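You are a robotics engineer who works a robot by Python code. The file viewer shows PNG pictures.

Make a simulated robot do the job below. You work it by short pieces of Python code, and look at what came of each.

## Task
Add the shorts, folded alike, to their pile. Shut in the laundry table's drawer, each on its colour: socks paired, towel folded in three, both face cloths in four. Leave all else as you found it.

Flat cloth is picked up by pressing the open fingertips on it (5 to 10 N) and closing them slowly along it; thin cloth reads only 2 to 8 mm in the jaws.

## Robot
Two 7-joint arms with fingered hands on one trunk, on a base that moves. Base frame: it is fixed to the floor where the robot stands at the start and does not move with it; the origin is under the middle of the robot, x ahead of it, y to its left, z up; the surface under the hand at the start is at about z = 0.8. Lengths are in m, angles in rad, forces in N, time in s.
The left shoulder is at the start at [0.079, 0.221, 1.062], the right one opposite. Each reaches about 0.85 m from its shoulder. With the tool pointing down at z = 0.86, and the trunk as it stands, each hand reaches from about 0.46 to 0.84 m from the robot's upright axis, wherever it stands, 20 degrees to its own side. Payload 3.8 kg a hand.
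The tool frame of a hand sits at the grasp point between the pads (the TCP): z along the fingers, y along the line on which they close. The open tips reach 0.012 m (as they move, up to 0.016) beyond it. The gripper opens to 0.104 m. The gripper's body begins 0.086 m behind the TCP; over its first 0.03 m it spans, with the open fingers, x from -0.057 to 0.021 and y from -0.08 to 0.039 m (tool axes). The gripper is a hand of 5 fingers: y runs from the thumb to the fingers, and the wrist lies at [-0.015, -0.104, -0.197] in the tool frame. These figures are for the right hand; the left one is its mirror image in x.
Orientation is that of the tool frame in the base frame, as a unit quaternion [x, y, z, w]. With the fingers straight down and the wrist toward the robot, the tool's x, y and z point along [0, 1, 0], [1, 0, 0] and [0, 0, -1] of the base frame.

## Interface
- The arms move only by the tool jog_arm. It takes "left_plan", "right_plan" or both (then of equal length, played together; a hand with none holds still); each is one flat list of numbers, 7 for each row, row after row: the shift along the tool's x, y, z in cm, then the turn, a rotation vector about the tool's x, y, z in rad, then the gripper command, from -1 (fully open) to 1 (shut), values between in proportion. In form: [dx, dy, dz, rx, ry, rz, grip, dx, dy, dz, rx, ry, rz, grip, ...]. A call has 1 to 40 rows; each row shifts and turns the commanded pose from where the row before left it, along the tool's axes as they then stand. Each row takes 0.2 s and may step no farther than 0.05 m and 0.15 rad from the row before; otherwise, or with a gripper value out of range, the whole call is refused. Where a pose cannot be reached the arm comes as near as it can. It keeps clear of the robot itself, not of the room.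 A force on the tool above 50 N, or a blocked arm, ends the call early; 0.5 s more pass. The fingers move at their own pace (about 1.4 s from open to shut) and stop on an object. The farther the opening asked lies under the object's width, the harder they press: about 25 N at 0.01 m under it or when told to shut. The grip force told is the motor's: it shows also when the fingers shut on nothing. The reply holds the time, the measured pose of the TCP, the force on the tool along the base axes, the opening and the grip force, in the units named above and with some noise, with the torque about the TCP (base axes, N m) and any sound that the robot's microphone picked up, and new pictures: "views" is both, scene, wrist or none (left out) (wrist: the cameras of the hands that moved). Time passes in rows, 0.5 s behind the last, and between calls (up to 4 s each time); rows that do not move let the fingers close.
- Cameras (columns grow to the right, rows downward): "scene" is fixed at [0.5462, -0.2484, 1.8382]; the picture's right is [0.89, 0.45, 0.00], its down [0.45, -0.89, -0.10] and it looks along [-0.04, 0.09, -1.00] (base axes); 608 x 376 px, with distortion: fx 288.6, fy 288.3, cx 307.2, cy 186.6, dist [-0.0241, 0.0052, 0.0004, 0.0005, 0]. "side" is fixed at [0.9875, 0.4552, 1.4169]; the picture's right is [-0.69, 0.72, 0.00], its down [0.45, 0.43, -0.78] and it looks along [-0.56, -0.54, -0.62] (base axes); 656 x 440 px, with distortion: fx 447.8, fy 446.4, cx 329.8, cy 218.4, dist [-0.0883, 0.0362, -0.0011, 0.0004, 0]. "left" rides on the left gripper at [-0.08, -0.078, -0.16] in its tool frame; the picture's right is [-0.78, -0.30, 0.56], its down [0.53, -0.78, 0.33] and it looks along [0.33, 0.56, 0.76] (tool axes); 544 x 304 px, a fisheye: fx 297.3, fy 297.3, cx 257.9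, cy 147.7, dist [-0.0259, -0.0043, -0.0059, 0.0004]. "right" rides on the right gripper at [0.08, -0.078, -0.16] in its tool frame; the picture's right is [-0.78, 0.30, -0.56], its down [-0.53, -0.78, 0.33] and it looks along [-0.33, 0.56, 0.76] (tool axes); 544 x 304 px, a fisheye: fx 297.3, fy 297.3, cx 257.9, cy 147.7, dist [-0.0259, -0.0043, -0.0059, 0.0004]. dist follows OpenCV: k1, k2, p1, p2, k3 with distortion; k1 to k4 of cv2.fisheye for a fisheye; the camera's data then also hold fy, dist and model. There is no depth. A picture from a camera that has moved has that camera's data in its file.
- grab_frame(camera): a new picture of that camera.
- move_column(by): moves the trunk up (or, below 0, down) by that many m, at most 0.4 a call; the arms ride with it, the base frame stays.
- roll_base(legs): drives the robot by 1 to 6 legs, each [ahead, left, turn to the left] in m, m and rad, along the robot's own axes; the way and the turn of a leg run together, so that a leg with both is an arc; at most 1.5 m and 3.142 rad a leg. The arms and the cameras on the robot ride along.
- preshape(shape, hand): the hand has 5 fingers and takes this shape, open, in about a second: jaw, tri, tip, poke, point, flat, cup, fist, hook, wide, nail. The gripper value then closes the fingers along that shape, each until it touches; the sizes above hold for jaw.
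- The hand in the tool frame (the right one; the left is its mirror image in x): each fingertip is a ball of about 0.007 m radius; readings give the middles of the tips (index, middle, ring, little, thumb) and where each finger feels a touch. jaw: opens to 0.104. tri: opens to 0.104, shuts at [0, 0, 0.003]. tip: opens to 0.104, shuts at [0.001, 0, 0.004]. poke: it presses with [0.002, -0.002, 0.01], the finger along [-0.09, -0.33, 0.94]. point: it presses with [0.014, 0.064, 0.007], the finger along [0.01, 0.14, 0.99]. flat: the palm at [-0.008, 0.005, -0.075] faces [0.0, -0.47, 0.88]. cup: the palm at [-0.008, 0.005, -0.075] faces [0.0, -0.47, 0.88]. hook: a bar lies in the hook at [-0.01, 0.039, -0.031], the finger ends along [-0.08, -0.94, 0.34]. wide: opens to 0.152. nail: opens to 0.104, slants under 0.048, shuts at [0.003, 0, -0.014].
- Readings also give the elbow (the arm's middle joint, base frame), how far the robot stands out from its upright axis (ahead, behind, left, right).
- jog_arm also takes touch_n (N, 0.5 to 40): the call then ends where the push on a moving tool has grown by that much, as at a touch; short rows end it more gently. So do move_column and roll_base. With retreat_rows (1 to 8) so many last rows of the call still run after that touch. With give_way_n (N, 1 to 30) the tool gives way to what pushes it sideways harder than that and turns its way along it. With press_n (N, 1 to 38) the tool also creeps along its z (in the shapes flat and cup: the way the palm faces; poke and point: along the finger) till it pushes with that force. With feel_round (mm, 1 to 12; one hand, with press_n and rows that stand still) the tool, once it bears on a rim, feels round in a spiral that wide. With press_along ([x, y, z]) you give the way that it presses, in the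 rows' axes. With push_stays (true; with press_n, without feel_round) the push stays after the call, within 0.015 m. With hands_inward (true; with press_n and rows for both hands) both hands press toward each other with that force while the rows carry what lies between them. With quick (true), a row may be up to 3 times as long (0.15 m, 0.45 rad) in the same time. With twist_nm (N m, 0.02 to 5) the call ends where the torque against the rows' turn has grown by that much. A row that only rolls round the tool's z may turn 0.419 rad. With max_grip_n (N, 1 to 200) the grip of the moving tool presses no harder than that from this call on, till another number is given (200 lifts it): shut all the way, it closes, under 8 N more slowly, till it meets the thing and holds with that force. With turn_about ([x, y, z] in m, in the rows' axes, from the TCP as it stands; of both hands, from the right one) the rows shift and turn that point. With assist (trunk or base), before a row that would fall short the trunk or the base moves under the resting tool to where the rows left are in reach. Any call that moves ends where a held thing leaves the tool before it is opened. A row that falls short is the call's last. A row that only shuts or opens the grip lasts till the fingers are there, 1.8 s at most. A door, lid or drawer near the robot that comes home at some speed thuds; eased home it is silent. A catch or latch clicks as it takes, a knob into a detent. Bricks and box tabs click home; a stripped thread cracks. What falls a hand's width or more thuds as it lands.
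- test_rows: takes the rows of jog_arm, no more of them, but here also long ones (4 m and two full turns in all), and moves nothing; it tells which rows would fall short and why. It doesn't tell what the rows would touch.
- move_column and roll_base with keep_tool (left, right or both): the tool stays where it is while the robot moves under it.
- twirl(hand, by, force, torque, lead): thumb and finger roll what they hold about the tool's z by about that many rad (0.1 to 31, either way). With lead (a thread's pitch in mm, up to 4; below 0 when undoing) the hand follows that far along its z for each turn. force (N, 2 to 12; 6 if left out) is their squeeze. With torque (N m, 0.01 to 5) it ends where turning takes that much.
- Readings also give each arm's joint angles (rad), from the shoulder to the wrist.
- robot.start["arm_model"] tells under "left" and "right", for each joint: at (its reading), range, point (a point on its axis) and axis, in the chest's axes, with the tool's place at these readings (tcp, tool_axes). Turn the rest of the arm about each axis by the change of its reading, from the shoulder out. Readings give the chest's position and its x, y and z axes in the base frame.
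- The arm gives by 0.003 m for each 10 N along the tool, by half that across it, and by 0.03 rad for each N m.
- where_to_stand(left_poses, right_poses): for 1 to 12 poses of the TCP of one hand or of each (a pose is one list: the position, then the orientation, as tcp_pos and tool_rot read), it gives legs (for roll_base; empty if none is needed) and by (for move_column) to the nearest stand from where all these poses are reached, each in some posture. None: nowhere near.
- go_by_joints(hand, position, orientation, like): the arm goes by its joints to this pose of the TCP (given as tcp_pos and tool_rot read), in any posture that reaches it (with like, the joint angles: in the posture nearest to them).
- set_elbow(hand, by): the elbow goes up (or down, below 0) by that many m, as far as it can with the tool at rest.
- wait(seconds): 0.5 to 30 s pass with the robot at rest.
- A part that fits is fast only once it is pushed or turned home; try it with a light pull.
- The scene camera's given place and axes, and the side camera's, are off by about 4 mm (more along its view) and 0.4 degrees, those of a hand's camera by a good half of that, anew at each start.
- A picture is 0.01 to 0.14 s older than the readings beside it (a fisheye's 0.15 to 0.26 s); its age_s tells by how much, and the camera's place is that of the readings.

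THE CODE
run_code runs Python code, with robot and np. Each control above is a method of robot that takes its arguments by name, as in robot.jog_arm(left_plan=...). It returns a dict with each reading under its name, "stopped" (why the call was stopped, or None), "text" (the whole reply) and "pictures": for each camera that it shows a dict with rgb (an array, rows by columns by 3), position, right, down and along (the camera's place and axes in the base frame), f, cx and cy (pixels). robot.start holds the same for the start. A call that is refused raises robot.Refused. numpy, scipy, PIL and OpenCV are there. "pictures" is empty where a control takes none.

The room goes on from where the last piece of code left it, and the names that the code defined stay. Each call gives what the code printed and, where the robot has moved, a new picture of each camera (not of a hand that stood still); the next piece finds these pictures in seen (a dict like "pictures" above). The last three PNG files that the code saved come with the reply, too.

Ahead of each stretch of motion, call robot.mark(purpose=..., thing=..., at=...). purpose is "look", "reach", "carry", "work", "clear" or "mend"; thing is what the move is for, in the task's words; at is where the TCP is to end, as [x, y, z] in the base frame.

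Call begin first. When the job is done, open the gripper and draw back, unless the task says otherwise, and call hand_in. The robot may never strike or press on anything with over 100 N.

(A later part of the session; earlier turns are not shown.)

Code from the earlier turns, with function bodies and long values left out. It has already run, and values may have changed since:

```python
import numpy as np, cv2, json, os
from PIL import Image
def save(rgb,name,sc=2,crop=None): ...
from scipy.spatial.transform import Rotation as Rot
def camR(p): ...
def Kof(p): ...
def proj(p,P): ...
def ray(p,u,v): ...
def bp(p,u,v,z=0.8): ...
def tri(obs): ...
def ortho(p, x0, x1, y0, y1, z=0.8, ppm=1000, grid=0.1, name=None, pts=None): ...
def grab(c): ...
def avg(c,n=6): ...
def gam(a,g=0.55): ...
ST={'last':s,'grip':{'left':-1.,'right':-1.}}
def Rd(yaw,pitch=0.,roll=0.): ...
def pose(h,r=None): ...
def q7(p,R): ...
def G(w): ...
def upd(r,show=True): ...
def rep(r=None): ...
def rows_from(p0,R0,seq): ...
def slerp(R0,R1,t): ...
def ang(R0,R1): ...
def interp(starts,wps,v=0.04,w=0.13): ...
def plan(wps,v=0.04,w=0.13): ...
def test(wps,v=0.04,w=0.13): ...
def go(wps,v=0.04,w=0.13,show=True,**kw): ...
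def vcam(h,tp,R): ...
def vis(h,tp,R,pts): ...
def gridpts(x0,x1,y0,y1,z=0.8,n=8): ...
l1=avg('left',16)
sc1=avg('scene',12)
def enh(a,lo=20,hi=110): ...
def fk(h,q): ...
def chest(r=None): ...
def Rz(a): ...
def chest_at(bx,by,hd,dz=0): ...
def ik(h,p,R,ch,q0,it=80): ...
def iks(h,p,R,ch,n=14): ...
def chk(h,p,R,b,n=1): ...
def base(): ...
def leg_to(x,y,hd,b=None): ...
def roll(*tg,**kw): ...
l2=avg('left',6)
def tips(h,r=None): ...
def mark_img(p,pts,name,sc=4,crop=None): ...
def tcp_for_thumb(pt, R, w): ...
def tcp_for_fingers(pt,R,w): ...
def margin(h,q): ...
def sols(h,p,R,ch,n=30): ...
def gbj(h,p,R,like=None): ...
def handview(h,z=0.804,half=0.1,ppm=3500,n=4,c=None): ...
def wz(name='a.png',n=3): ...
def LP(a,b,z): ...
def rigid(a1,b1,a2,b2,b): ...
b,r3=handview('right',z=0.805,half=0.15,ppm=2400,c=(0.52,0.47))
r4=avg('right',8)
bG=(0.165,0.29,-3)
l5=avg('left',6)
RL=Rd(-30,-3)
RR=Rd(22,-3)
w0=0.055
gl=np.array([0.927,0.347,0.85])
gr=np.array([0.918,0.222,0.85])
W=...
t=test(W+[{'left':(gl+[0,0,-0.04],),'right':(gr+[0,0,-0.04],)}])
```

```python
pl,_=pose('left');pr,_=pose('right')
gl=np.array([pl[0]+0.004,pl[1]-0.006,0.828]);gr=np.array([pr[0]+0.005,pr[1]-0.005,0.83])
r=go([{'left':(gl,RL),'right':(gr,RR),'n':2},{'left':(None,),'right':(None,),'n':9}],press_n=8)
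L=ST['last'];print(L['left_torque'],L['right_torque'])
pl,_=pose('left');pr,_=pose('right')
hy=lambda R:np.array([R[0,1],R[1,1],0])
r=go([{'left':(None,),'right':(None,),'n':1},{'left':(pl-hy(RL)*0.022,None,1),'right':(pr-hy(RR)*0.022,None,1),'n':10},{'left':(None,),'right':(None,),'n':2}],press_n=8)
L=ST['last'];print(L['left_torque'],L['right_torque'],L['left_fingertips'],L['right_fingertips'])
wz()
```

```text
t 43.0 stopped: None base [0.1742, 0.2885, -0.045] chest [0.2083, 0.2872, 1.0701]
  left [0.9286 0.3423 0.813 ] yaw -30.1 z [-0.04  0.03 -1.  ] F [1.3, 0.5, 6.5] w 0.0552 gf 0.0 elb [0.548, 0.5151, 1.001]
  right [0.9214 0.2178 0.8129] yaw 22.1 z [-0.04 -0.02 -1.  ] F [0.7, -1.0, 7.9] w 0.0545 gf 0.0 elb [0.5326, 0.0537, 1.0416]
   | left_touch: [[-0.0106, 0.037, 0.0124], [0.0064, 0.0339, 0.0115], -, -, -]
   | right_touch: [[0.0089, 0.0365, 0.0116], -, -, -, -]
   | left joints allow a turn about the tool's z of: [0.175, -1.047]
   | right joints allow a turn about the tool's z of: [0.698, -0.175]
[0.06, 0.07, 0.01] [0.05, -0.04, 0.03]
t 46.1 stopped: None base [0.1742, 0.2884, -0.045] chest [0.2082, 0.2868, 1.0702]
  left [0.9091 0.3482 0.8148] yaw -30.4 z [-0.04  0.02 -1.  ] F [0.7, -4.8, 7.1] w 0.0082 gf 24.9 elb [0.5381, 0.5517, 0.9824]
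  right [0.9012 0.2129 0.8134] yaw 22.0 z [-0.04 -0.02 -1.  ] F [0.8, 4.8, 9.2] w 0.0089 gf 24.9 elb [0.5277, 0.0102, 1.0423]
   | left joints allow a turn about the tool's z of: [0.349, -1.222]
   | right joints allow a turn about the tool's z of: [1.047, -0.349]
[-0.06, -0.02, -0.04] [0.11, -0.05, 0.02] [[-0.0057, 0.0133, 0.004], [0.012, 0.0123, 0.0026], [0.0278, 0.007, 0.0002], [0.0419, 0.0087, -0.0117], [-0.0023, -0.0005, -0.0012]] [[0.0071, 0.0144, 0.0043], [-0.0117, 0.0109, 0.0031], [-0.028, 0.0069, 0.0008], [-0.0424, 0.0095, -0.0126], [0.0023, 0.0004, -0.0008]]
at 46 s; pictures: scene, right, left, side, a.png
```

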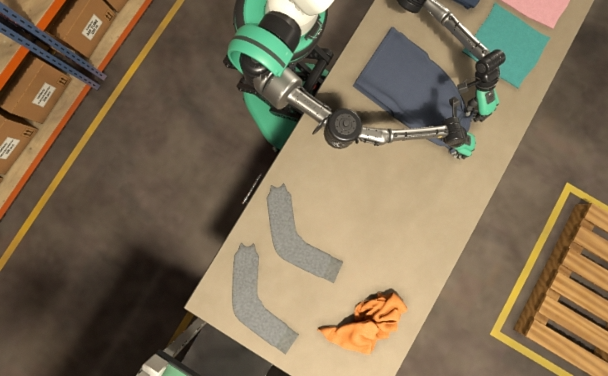

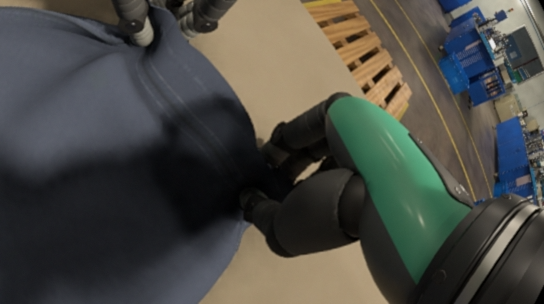

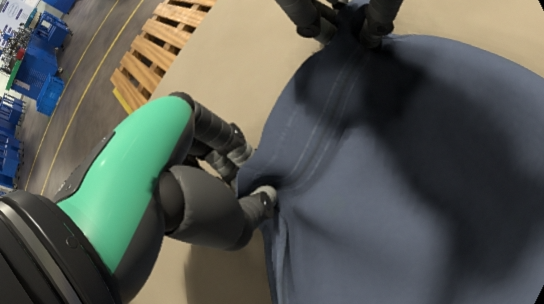

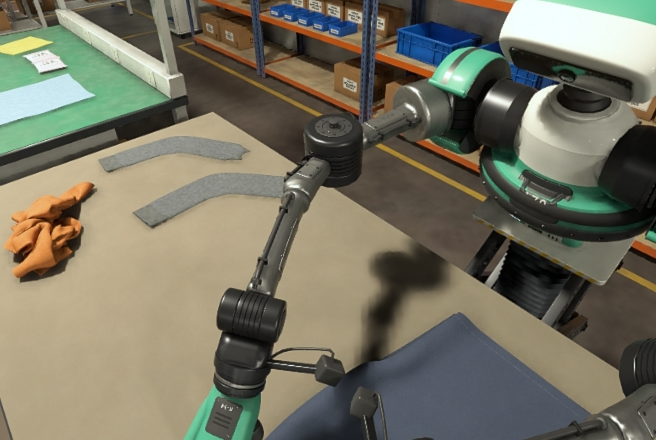

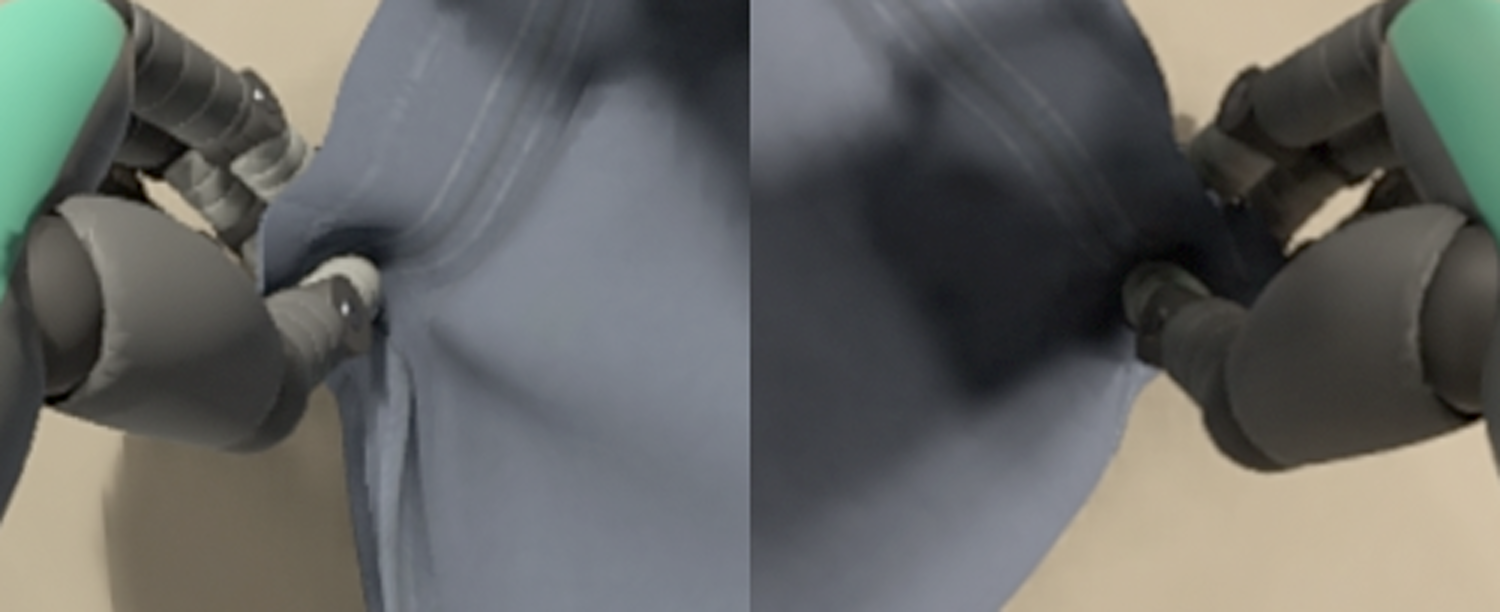

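```python
def Ry(a,hd=-3): 
    ax=Rz(hd)@np.array([0,-1.,0]); return Rot.from_rotvec(ax*np.radians(a)).as_matrix()
print((Ry(30)@RL)[:,2])
pl,_=pose('left');pr,_=pose('right')
mid=(pl+pr)/2; half=(pl-pr)/2; half[2]=0; half*=(np.linalg.norm(half)-0.003)/np.linalg.norm(half)
def both(m,pit,hf=None,yaw=0,g=None):
    hf=half if hf is None else hf; m=np.array(m,float);Rr=Rz(yaw)
    return {'left':(m+Rr@hf,Rr@Ry(pit)@RL,g),'right':(m-Rr@hf,Rr@Ry(pit)@RR,g)}
W=[both((0.90,0.281,0.85),3),both((0.87,0.284,0.94),12),both((0.81,0.288,1.07),25),both((0.75,0.292,1.2),38),both((0.72,0.294,1.30),48)]
t=test(W)
if 'every row' in t['text']:
    robot.mark(purpose='carry',thing='shorts, to their pile',at=[0.53,0.86,0.86])
    r=go(W[:2],v=0.025)
    wz()
```

```text
[ 0.4595 -0.0003 -0.8882]
every row is in reach
left fingertips at the last pose, as now bent (base frame): [[0.74, 0.345, 1.298], [0.745, 0.362, 1.303], [0.745, 0.378, 1.308], [0.742, 0.39, 1.322], [0.728, 0.355, 1.294]]
right fingertips at the last pose, as now bent (base frame): [[0.734, 0.241, 1.3], [0.735, 0.223, 1.304], [0.735, 0.206, 1.308], [0.731, 0.194, 1.323], [0.722, 0.232, 1.295]]
t 48.0 stopped: None base [0.1742, 0.2885, -0.045] chest [0.2118, 0.2873, 1.0703]
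  left [0.8749 0.3541 0.9331] yaw -29.9 z [ 0.15  0.03 -0.99] F [-0.9, 0.0, -1.3] w 0.0035 gf 25.5 elb [0.5302, 0.6122, 0.9973]
  right [0.8649 0.2169 0.934 ] yaw 22.4 z [ 0.15 -0.03 -0.99] F [-0.3, 0.6, -0.9] w 0.0014 gf 24.7 elb [0.5062, -0.0551, 1.1039]
   | left joints allow a turn about the tool's z of: [1.047, -1.92]
   | right joints allow a turn about the tool's z of: [1.745, -1.222]
at 49 s; pictures: scene, right, left, side, a.png
```

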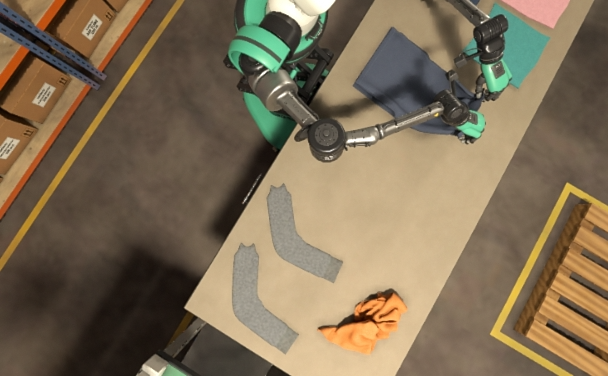

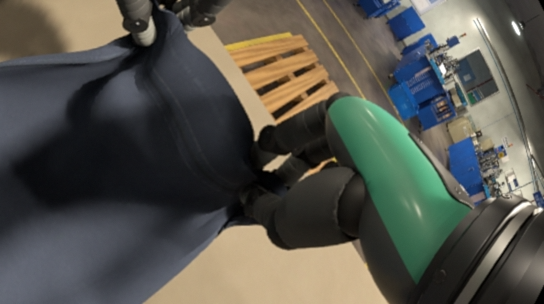

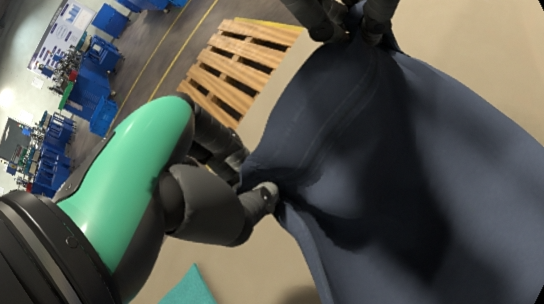

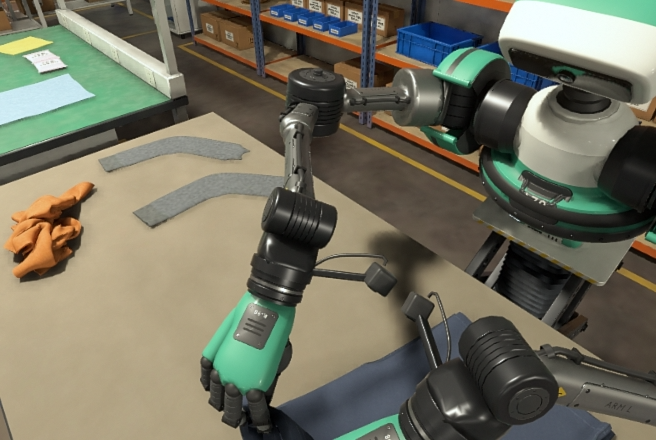

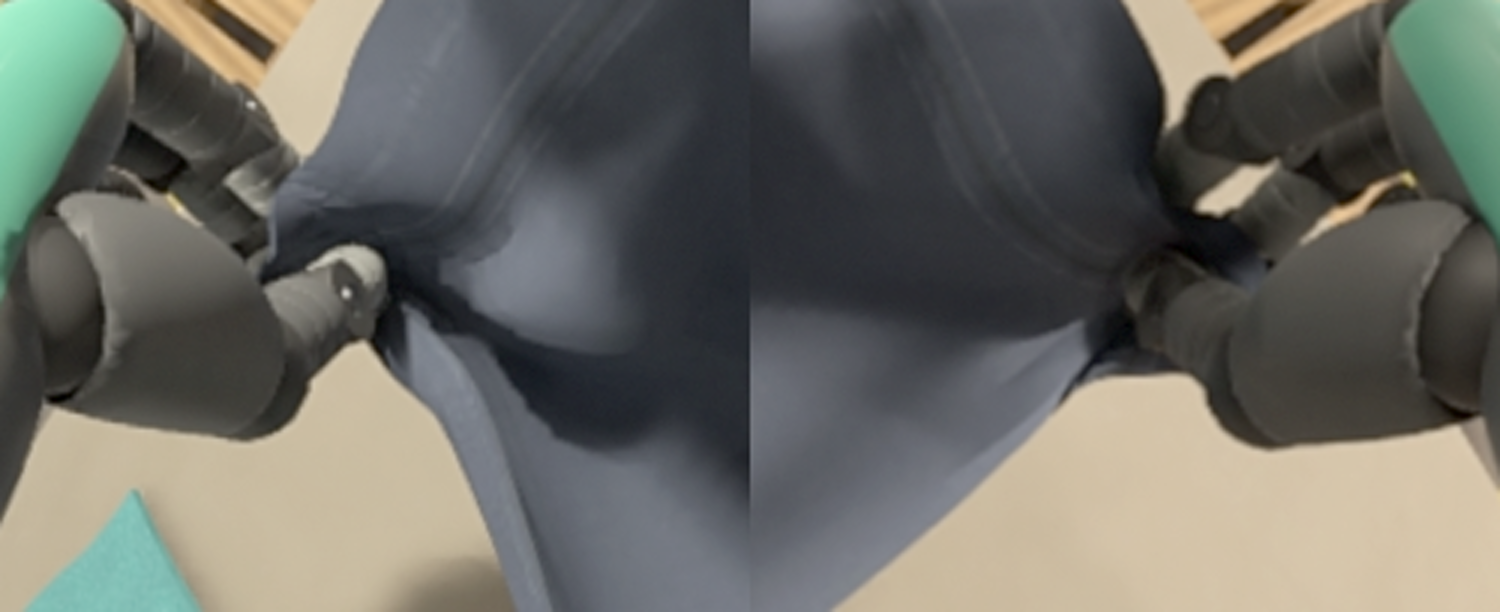

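```python
pl,_=pose('left');pr,_=pose('right');half=(pl-pr)/2;half[2]=0;half*=0.0675/np.linalg.norm(half)
W=[both((0.81,0.288,1.07),25),both((0.75,0.292,1.2),38),both((0.72,0.294,1.30),48)]
r=go(W,v=0.03)
sd=avg('side',3);sc=avg('scene',3)
save(gam(sd['rgb'],0.8),'a.png',2);save(gam(sc['rgb'],0.8),'b.png',5,(320,0,560,200))
```

```text
t 52.2 stopped: None base [0.1742, 0.2885, -0.045] chest [0.2109, 0.2869, 1.0699]
  left [0.7272 0.3602 1.2975] yaw -38.7 z [ 0.71 -0.01 -0.7 ] F [-0.4, 0.0, -1.0] w 0.0033 gf 25.2 elb [0.5153, 0.6378, 1.1216]
  right [0.722  0.2283 1.2988] yaw 30.1 z [ 0.71 -0.06 -0.7 ] F [-0.4, -0.3, -1.6] w 0.0 gf 24.7 elb [0.4185, -0.0902, 1.2318]
   | left joints allow a turn about the tool's z of: [2.094, -2.967]
   | right joints allow a turn about the tool's z of: [2.269, -2.094]
at 53 s; pictures: scene, right, left, side, a.png, b.png
```

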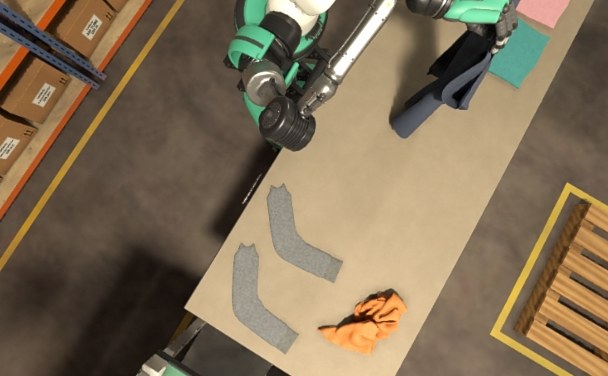

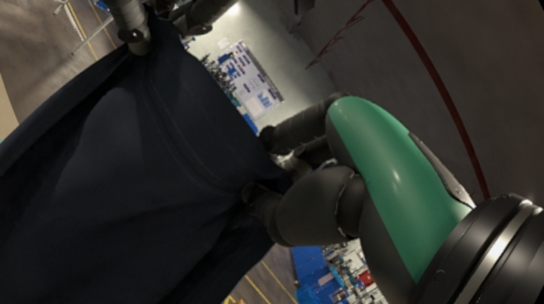

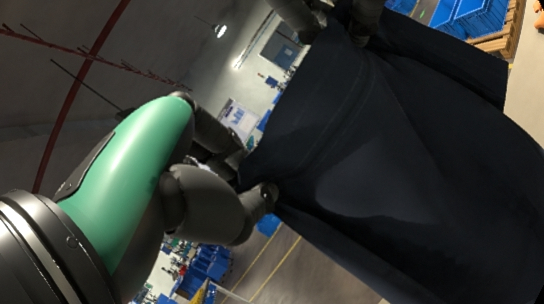

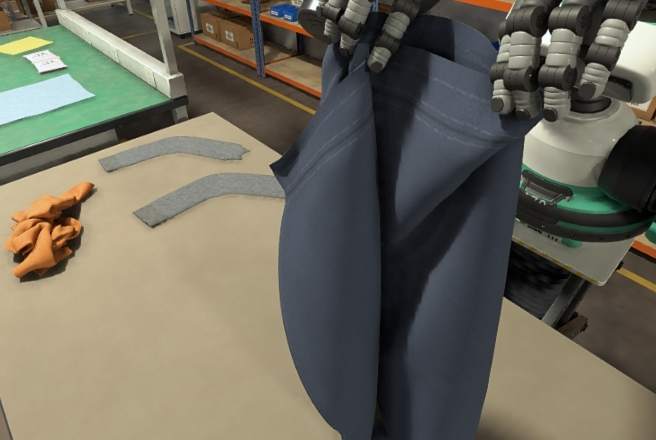

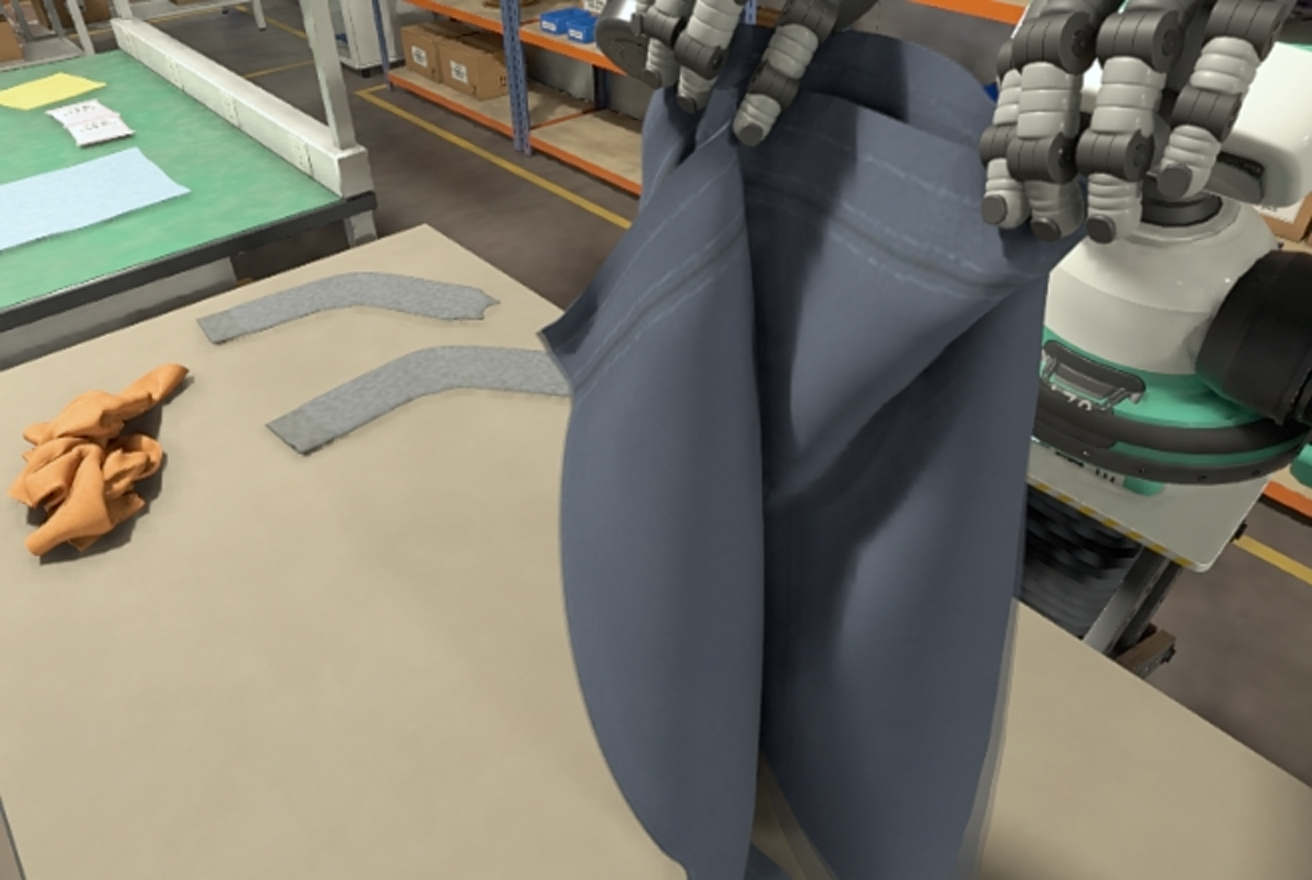

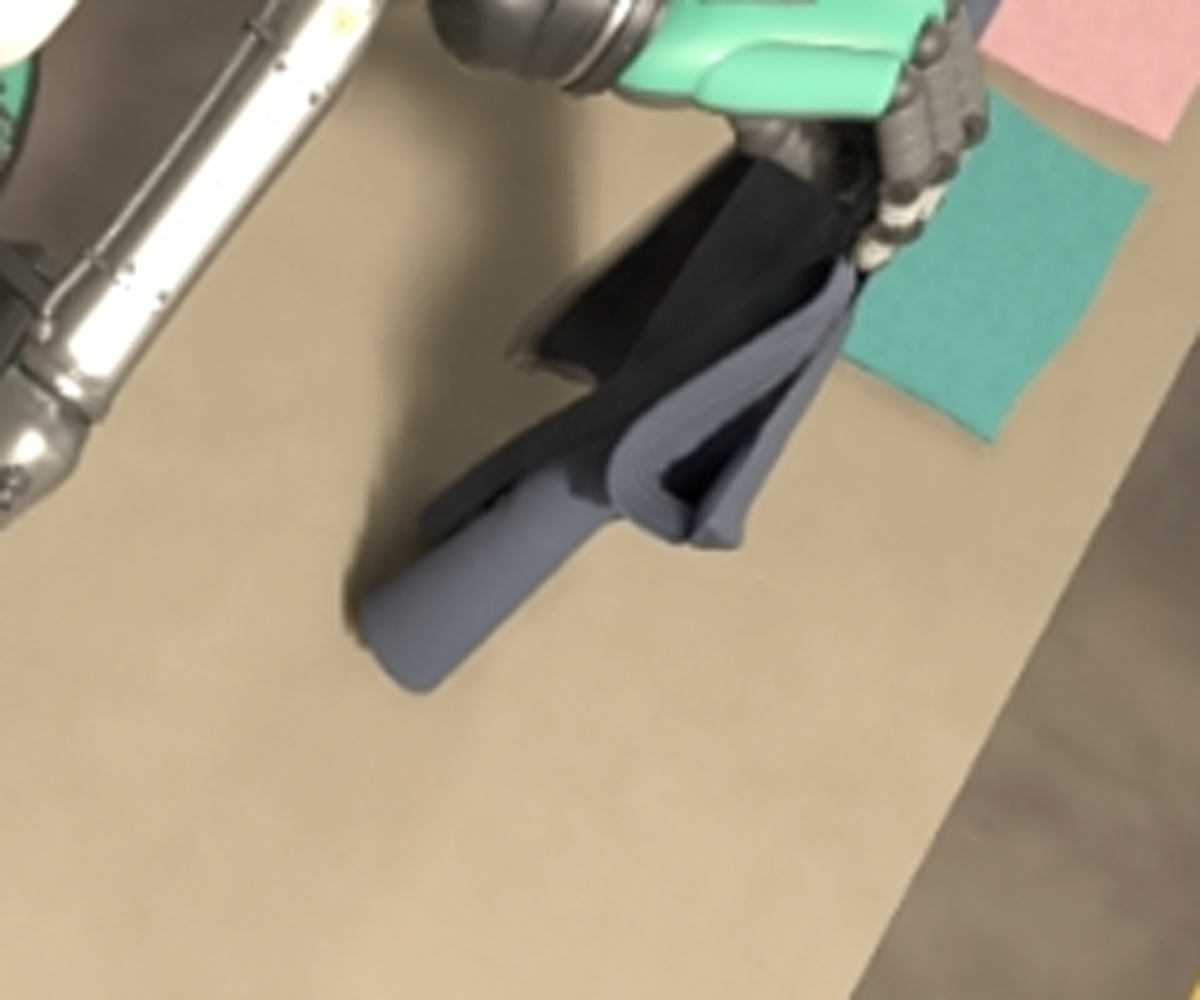

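```python
robot.mark(purpose='mend',thing='shorts, lay them down again',at=[0.385,0.245,0.835])
W=[both((0.80,0.27,1.335),52),both((0.94,0.225,1.325),52)]
W2=[both((0.92,0.225,1.28),48),both((0.81,0.228,1.17),38),both((0.70,0.233,1.07),28)]
t=test(W+W2)
if 'every row' in t['text']:
    r=go(W,v=0.025)
    sd=avg('side',1);sc=avg('scene',2)
    save(gam(sc['rgb'],0.8),'b.png',4,(320,0,608,240))
```

```text
every row is in reach
left fingertips at the last pose, as now bent (base frame): [[0.717, 0.29, 1.073], [0.715, 0.305, 1.075], [0.72, 0.32, 1.079], [0.722, 0.333, 1.094], [0.704, 0.293, 1.073]]
right fingertips at the last pose, as now bent (base frame): [[0.695, 0.183, 1.067], [0.698, 0.156, 1.073], [0.701, 0.139, 1.076], [0.702, 0.127, 1.092], [0.693, 0.169, 1.073]]
t 55.8 stopped: None base [0.1742, 0.2885, -0.045] chest [0.2118, 0.2878, 1.0687]
  left [0.9428 0.2929 1.3264] yaw -40.6 z [ 0.76 -0.02 -0.65] F [-0.1, -0.2, -1.2] w 0.0033 gf 24.9 elb [0.528, 0.4961, 1.179]
  right [0.9306 0.1595 1.3225] yaw 32.0 z [ 0.75 -0.06 -0.66] F [-0.3, 0.3, -1.4] w 0.0 gf 24.2 elb [0.4773, -0.0234, 1.2085]
   | left joints allow a turn about the tool's z of: [0.349, -1.047]
   | right joints allow a turn about the tool's z of: [1.222, -0.524]
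at 56 s; pictures: scene, right, left, side, b.png
```

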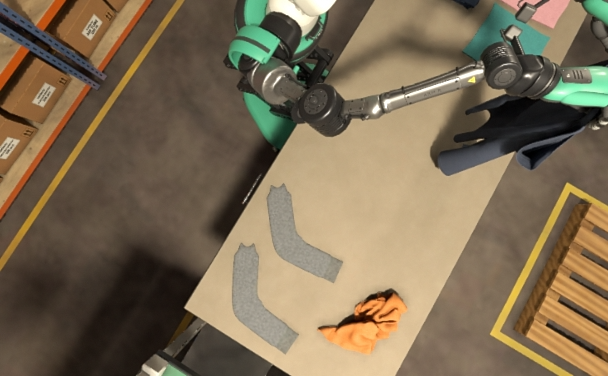

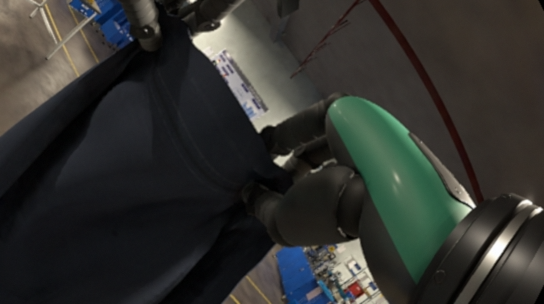

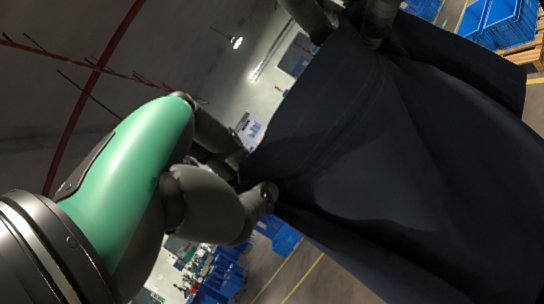

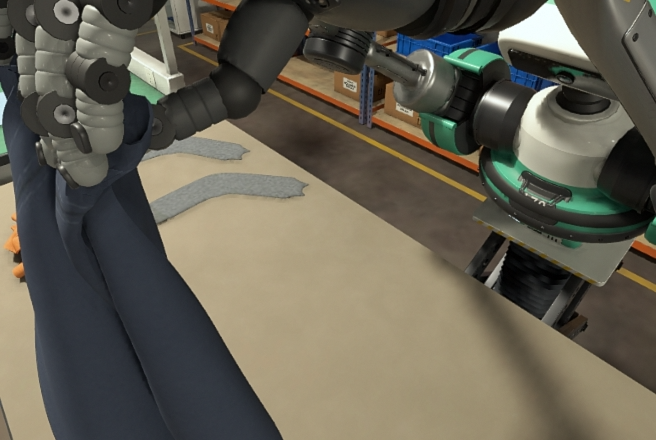

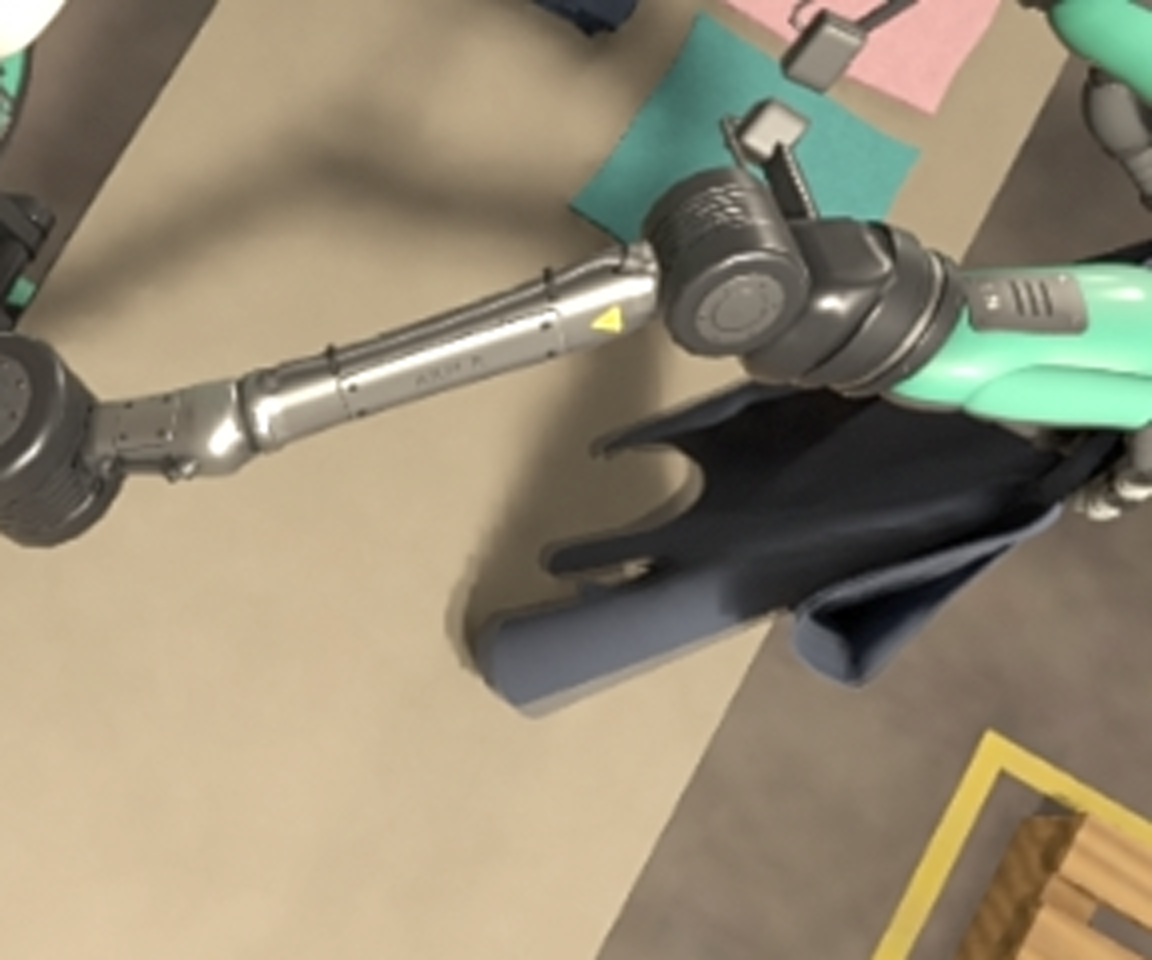

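```python
W2=[both((0.905,0.225,1.29),48),both((0.80,0.228,1.19),38),both((0.69,0.233,1.09),28)]
r=go(W2,v=0.025)
sc=avg('scene',3)
ortho(sc,0.35,1.1,-0.25,0.6,z=0.805,ppm=1200,grid=0.05,name='a.png')
```

```text
t 64.3 stopped: None base [0.1742, 0.2885, -0.045] chest [0.2136, 0.2866, 1.0709]
  left [0.6962 0.297  1.0902] yaw -32.1 z [ 0.43 -0.   -0.9 ] F [-0.7, 0.1, 0.5] w 0.0035 gf 24.9 elb [0.5264, 0.6299, 1.0397]
  right [0.6876 0.162  1.0937] yaw 24.0 z [ 0.43 -0.05 -0.9 ] F [-0.8, -1.1, -0.2] w 0.0 gf 25.0 elb [0.3904, -0.1717, 1.1457]
   | left joints allow a turn about the tool's z of: [3.491, -2.618]
   | right joints allow a turn about the tool's z of: [2.618, -3.491]
at 65 s; pictures: scene, right, left, side, a.png
```

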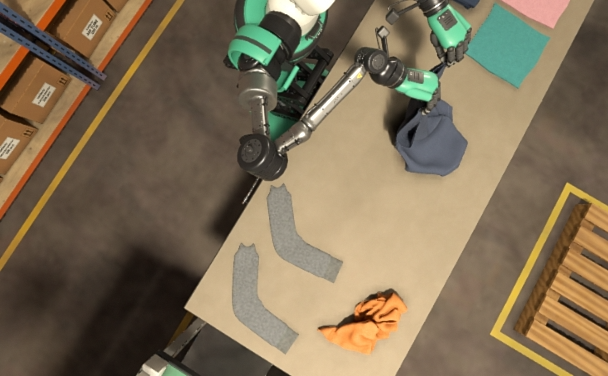

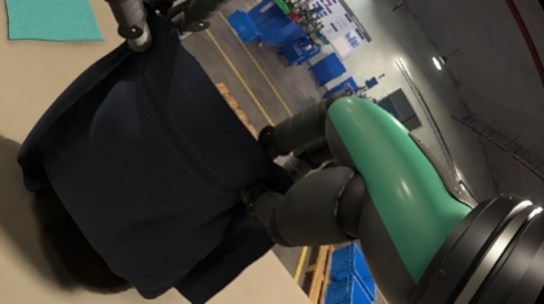

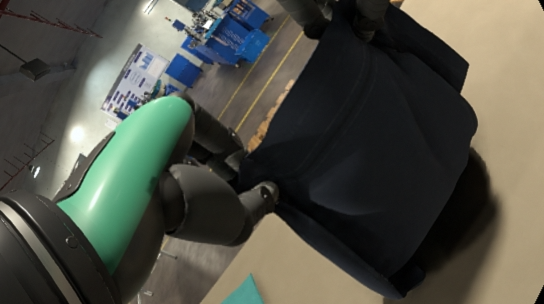

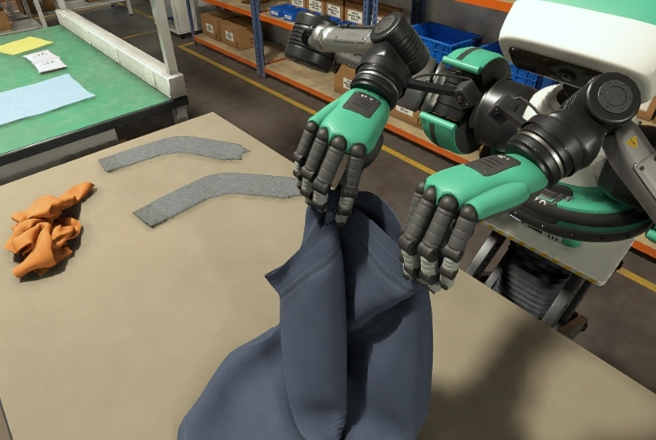

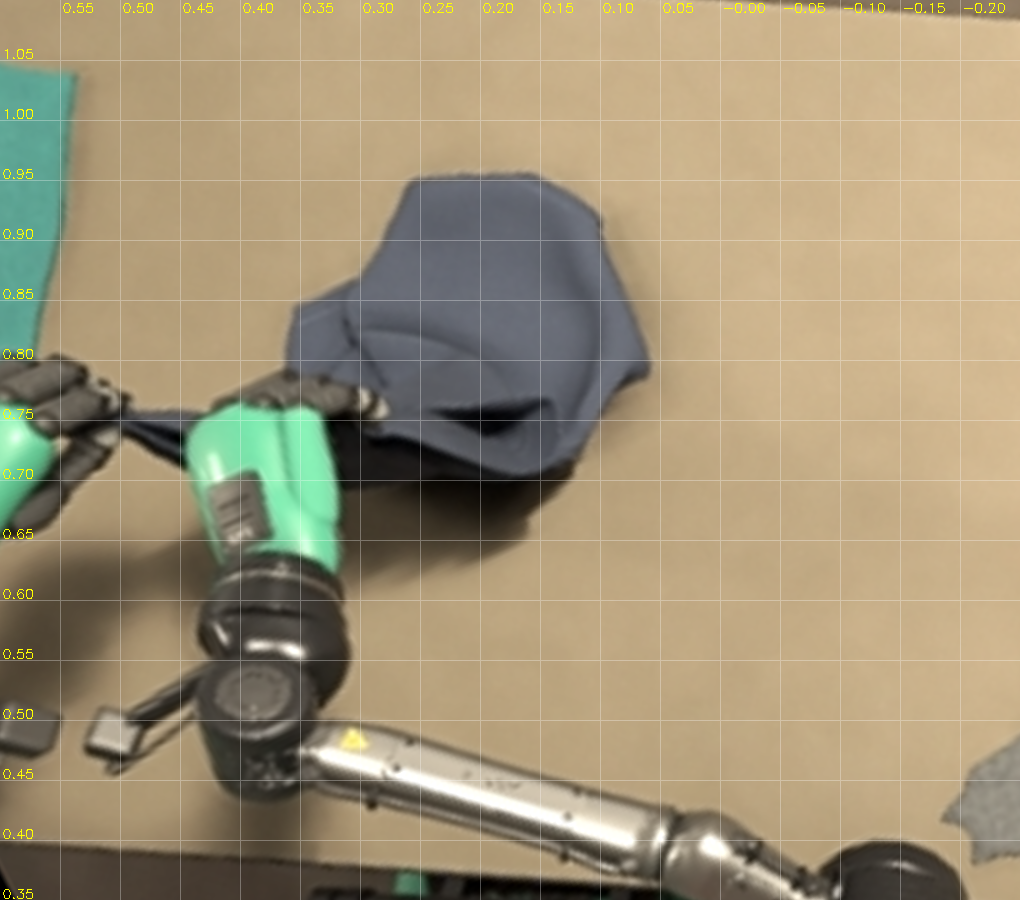

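```python
W=[both((0.645,0.27,1.0),20),both((0.61,0.33,0.90),10),both((0.60,0.42,0.86),5)]
t=test(W)
if 'every row' in t['text']:
    r=go(W,v=0.025)
    sc=avg('scene',3)
    ortho(sc,0.35,1.1,-0.15,0.7,z=0.815,ppm=1200,grid=0.05,name='a.png')
    save(gam(avg('side',2)['rgb'],0.8),'b.png',2)
```

```text
left hand would fall short: row 3 (row 3: joint 4 at its end (1 is at the shoulder); short by 0.088 m and 0.087 rad; another posture of the arm reaches the last pose; with assist the robot looks for a place from which the rows are in reach)
left fingertips at the last pose, as now bent (base frame): [[0.616, 0.48, 0.857], [0.615, 0.495, 0.86], [0.622, 0.51, 0.861], [0.63, 0.522, 0.875], [0.604, 0.484, 0.862]]
right fingertips at the last pose, as now bent (base frame): [[0.595, 0.372, 0.854], [0.6, 0.345, 0.858], [0.604, 0.328, 0.859], [0.611, 0.315, 0.874], [0.595, 0.357, 0.861]]
at 65 s; pictures: scene, side
```

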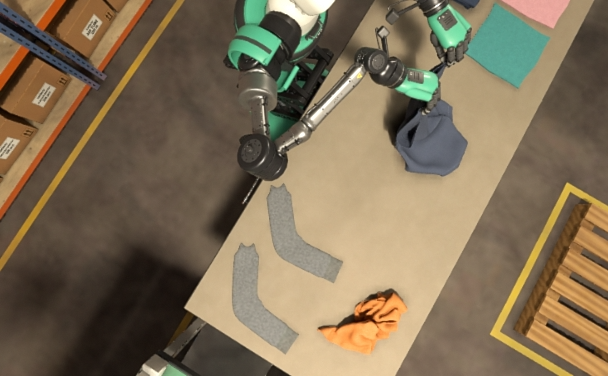

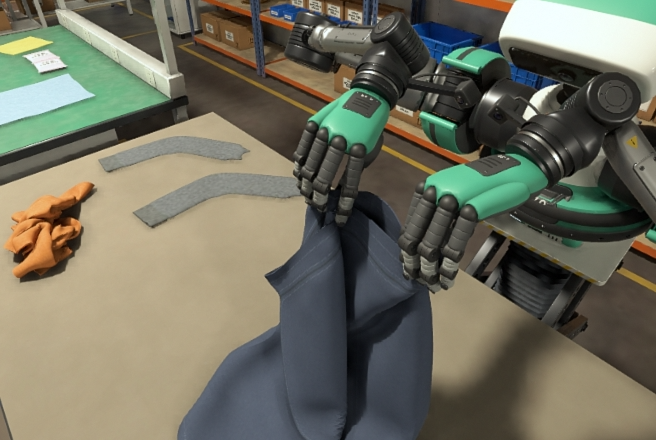

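```python
r=roll((0.02,0.33,-3))
pl,_=pose('left');pr,_=pose('right');m=(pl+pr)/2;print(m)
W=[both((0.535,0.31,1.0),18),both((0.54,0.355,0.91),9),both((0.545,0.42,0.86),5)]
t=test(W)
if 'every row' in t['text']:
    r=go(W,v=0.025)
    sc=avg('scene',3)
    ortho(sc,0.35,1.1,-0.15,0.7,z=0.815,ppm=1200,grid=0.05,name='a.png')
    save(gam(avg('side',2)['rgb'],0.8),'b.png',2)
```

```text
t 66.5 stopped: None base [0.017, 0.3307, -0.052] chest [0.0574, 0.3276, 1.0709]
  left [0.5402 0.3355 1.0925] yaw -32.5 z [ 0.43 -0.   -0.9 ] F [-0.2, -0.5, -0.8] w 0.0035 gf 25.1 elb [0.3745, 0.6667, 1.0413]
  right [0.5314 0.1989 1.0952] yaw 23.7 z [ 0.43 -0.05 -0.9 ] F [0.1, 0.1, -0.9] w 0.0 gf 24.5 elb [0.2341, -0.1337, 1.1502]
[0.5358 0.2672 1.0938]
every row is in reach
left fingertips at the last pose, as now bent (base frame): [[0.564, 0.479, 0.854], [0.562, 0.493, 0.857], [0.569, 0.509, 0.859], [0.577, 0.521, 0.872], [0.551, 0.482, 0.859]]
right fingertips at the last pose, as now bent (base frame): [[0.543, 0.37, 0.853], [0.549, 0.343, 0.857], [0.552, 0.327, 0.859], [0.559, 0.314, 0.873], [0.544, 0.356, 0.86]]
t 70.6 stopped: None base [0.0174, 0.3305, -0.052] chest [0.0604, 0.3264, 1.0725]
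  left [0.5514 0.4849 0.8559] yaw -30.0 z [ 0.04  0.03 -1.  ] F [-0.1, -0.7, -1.9] w 0.0042 gf 25.0 elb [0.2502, 0.7899, 0.974]
  right [0.5407 0.3515 0.8589] yaw 22.0 z [ 0.03 -0.02 -1.  ] F [0.3, 0.7, 0.8] w 0.0 gf 24.8 elb [0.3541, -0.0117, 1.0893]
   | left joints allow a turn about the tool's z of: [3.316, -2.443]
   | right joints allow a turn about the tool's z of: [2.443, -2.793]
at 71 s; pictures: scene, right, left, side, a.png, b.png
```

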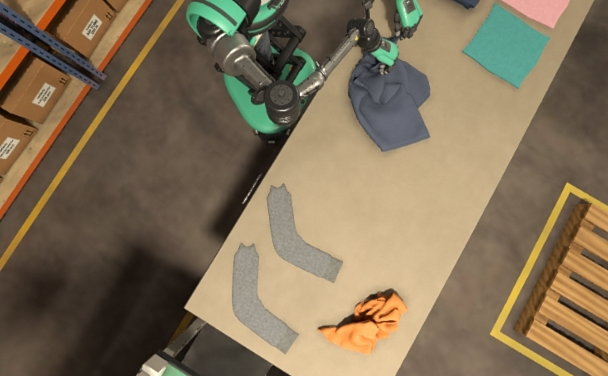

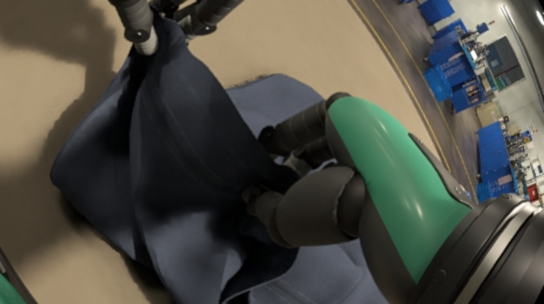

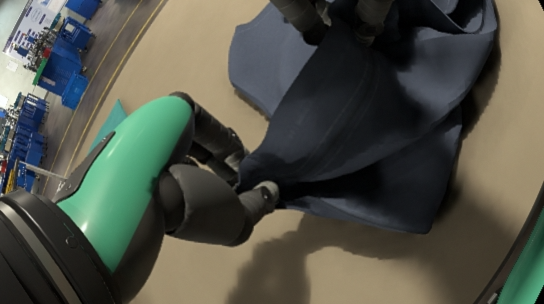

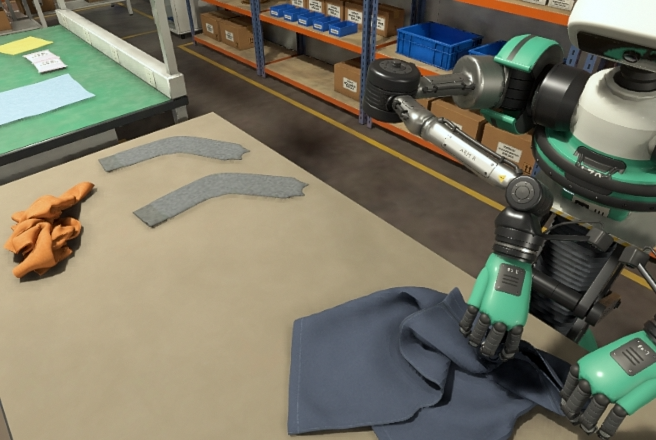

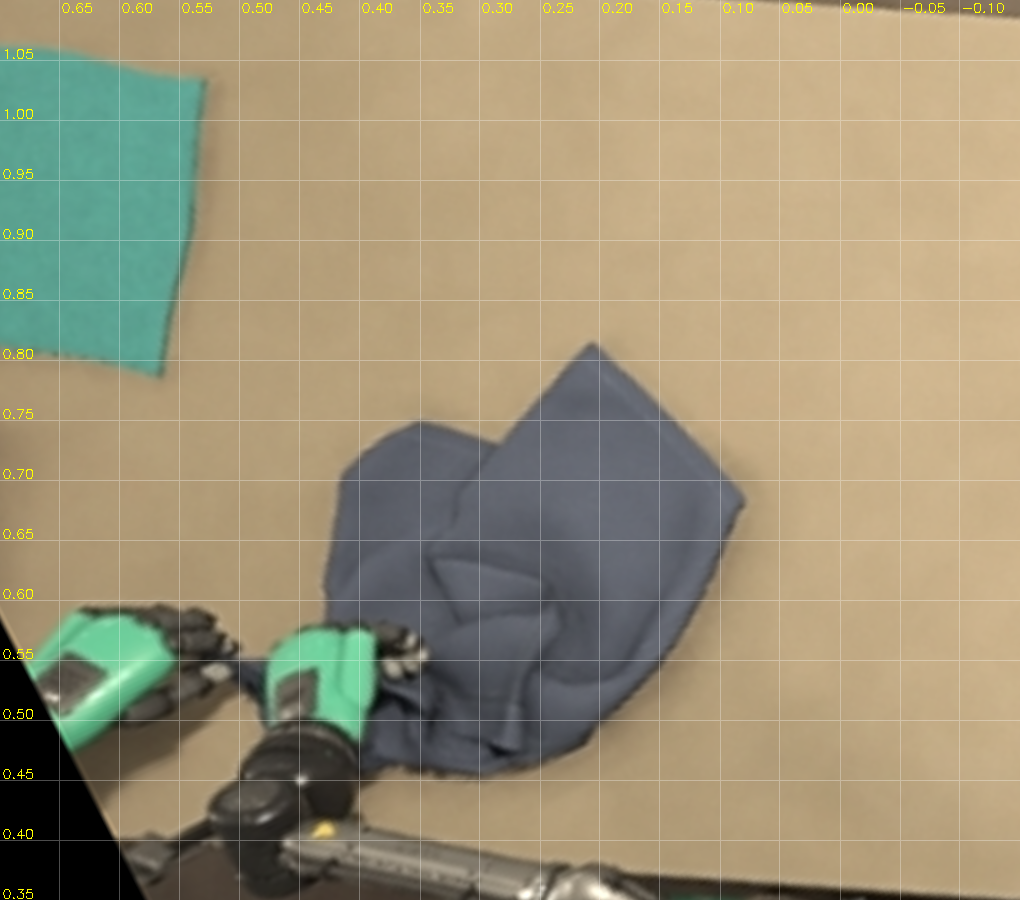

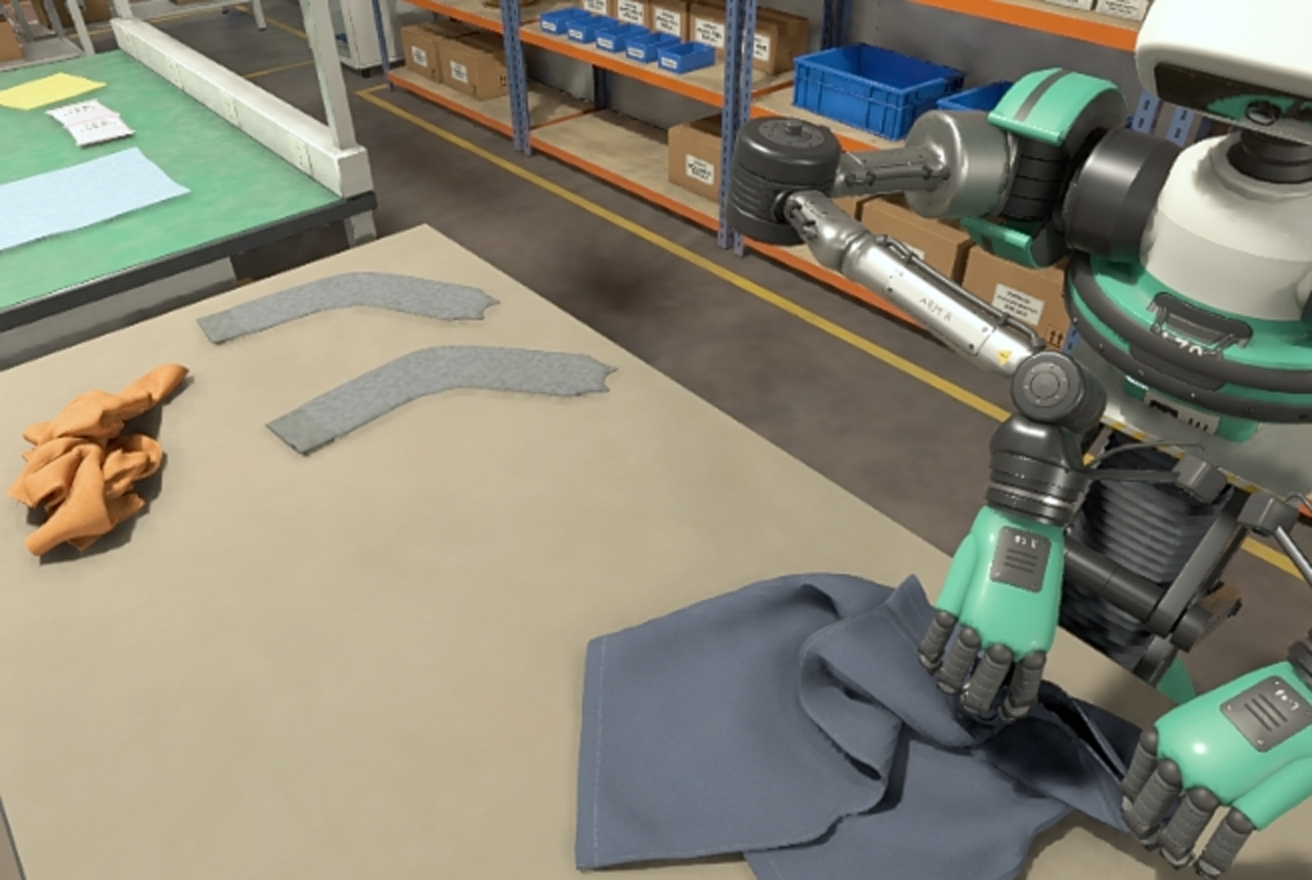

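```python
sc=avg('scene',8);sd=avg('side',6);ll=avg('left',6)
save(gam(sc['rgb'],0.7),'a.png',11,(335,45,440,155))
save(gam(sd['rgb'],0.7),'b.png',7,(380,270,540,420))
save(gam(ll['rgb'],0.55),'c.png',6,(320,0,544,140))
```

```text
at 71 s; pictures: a.png, b.png, c.png
```

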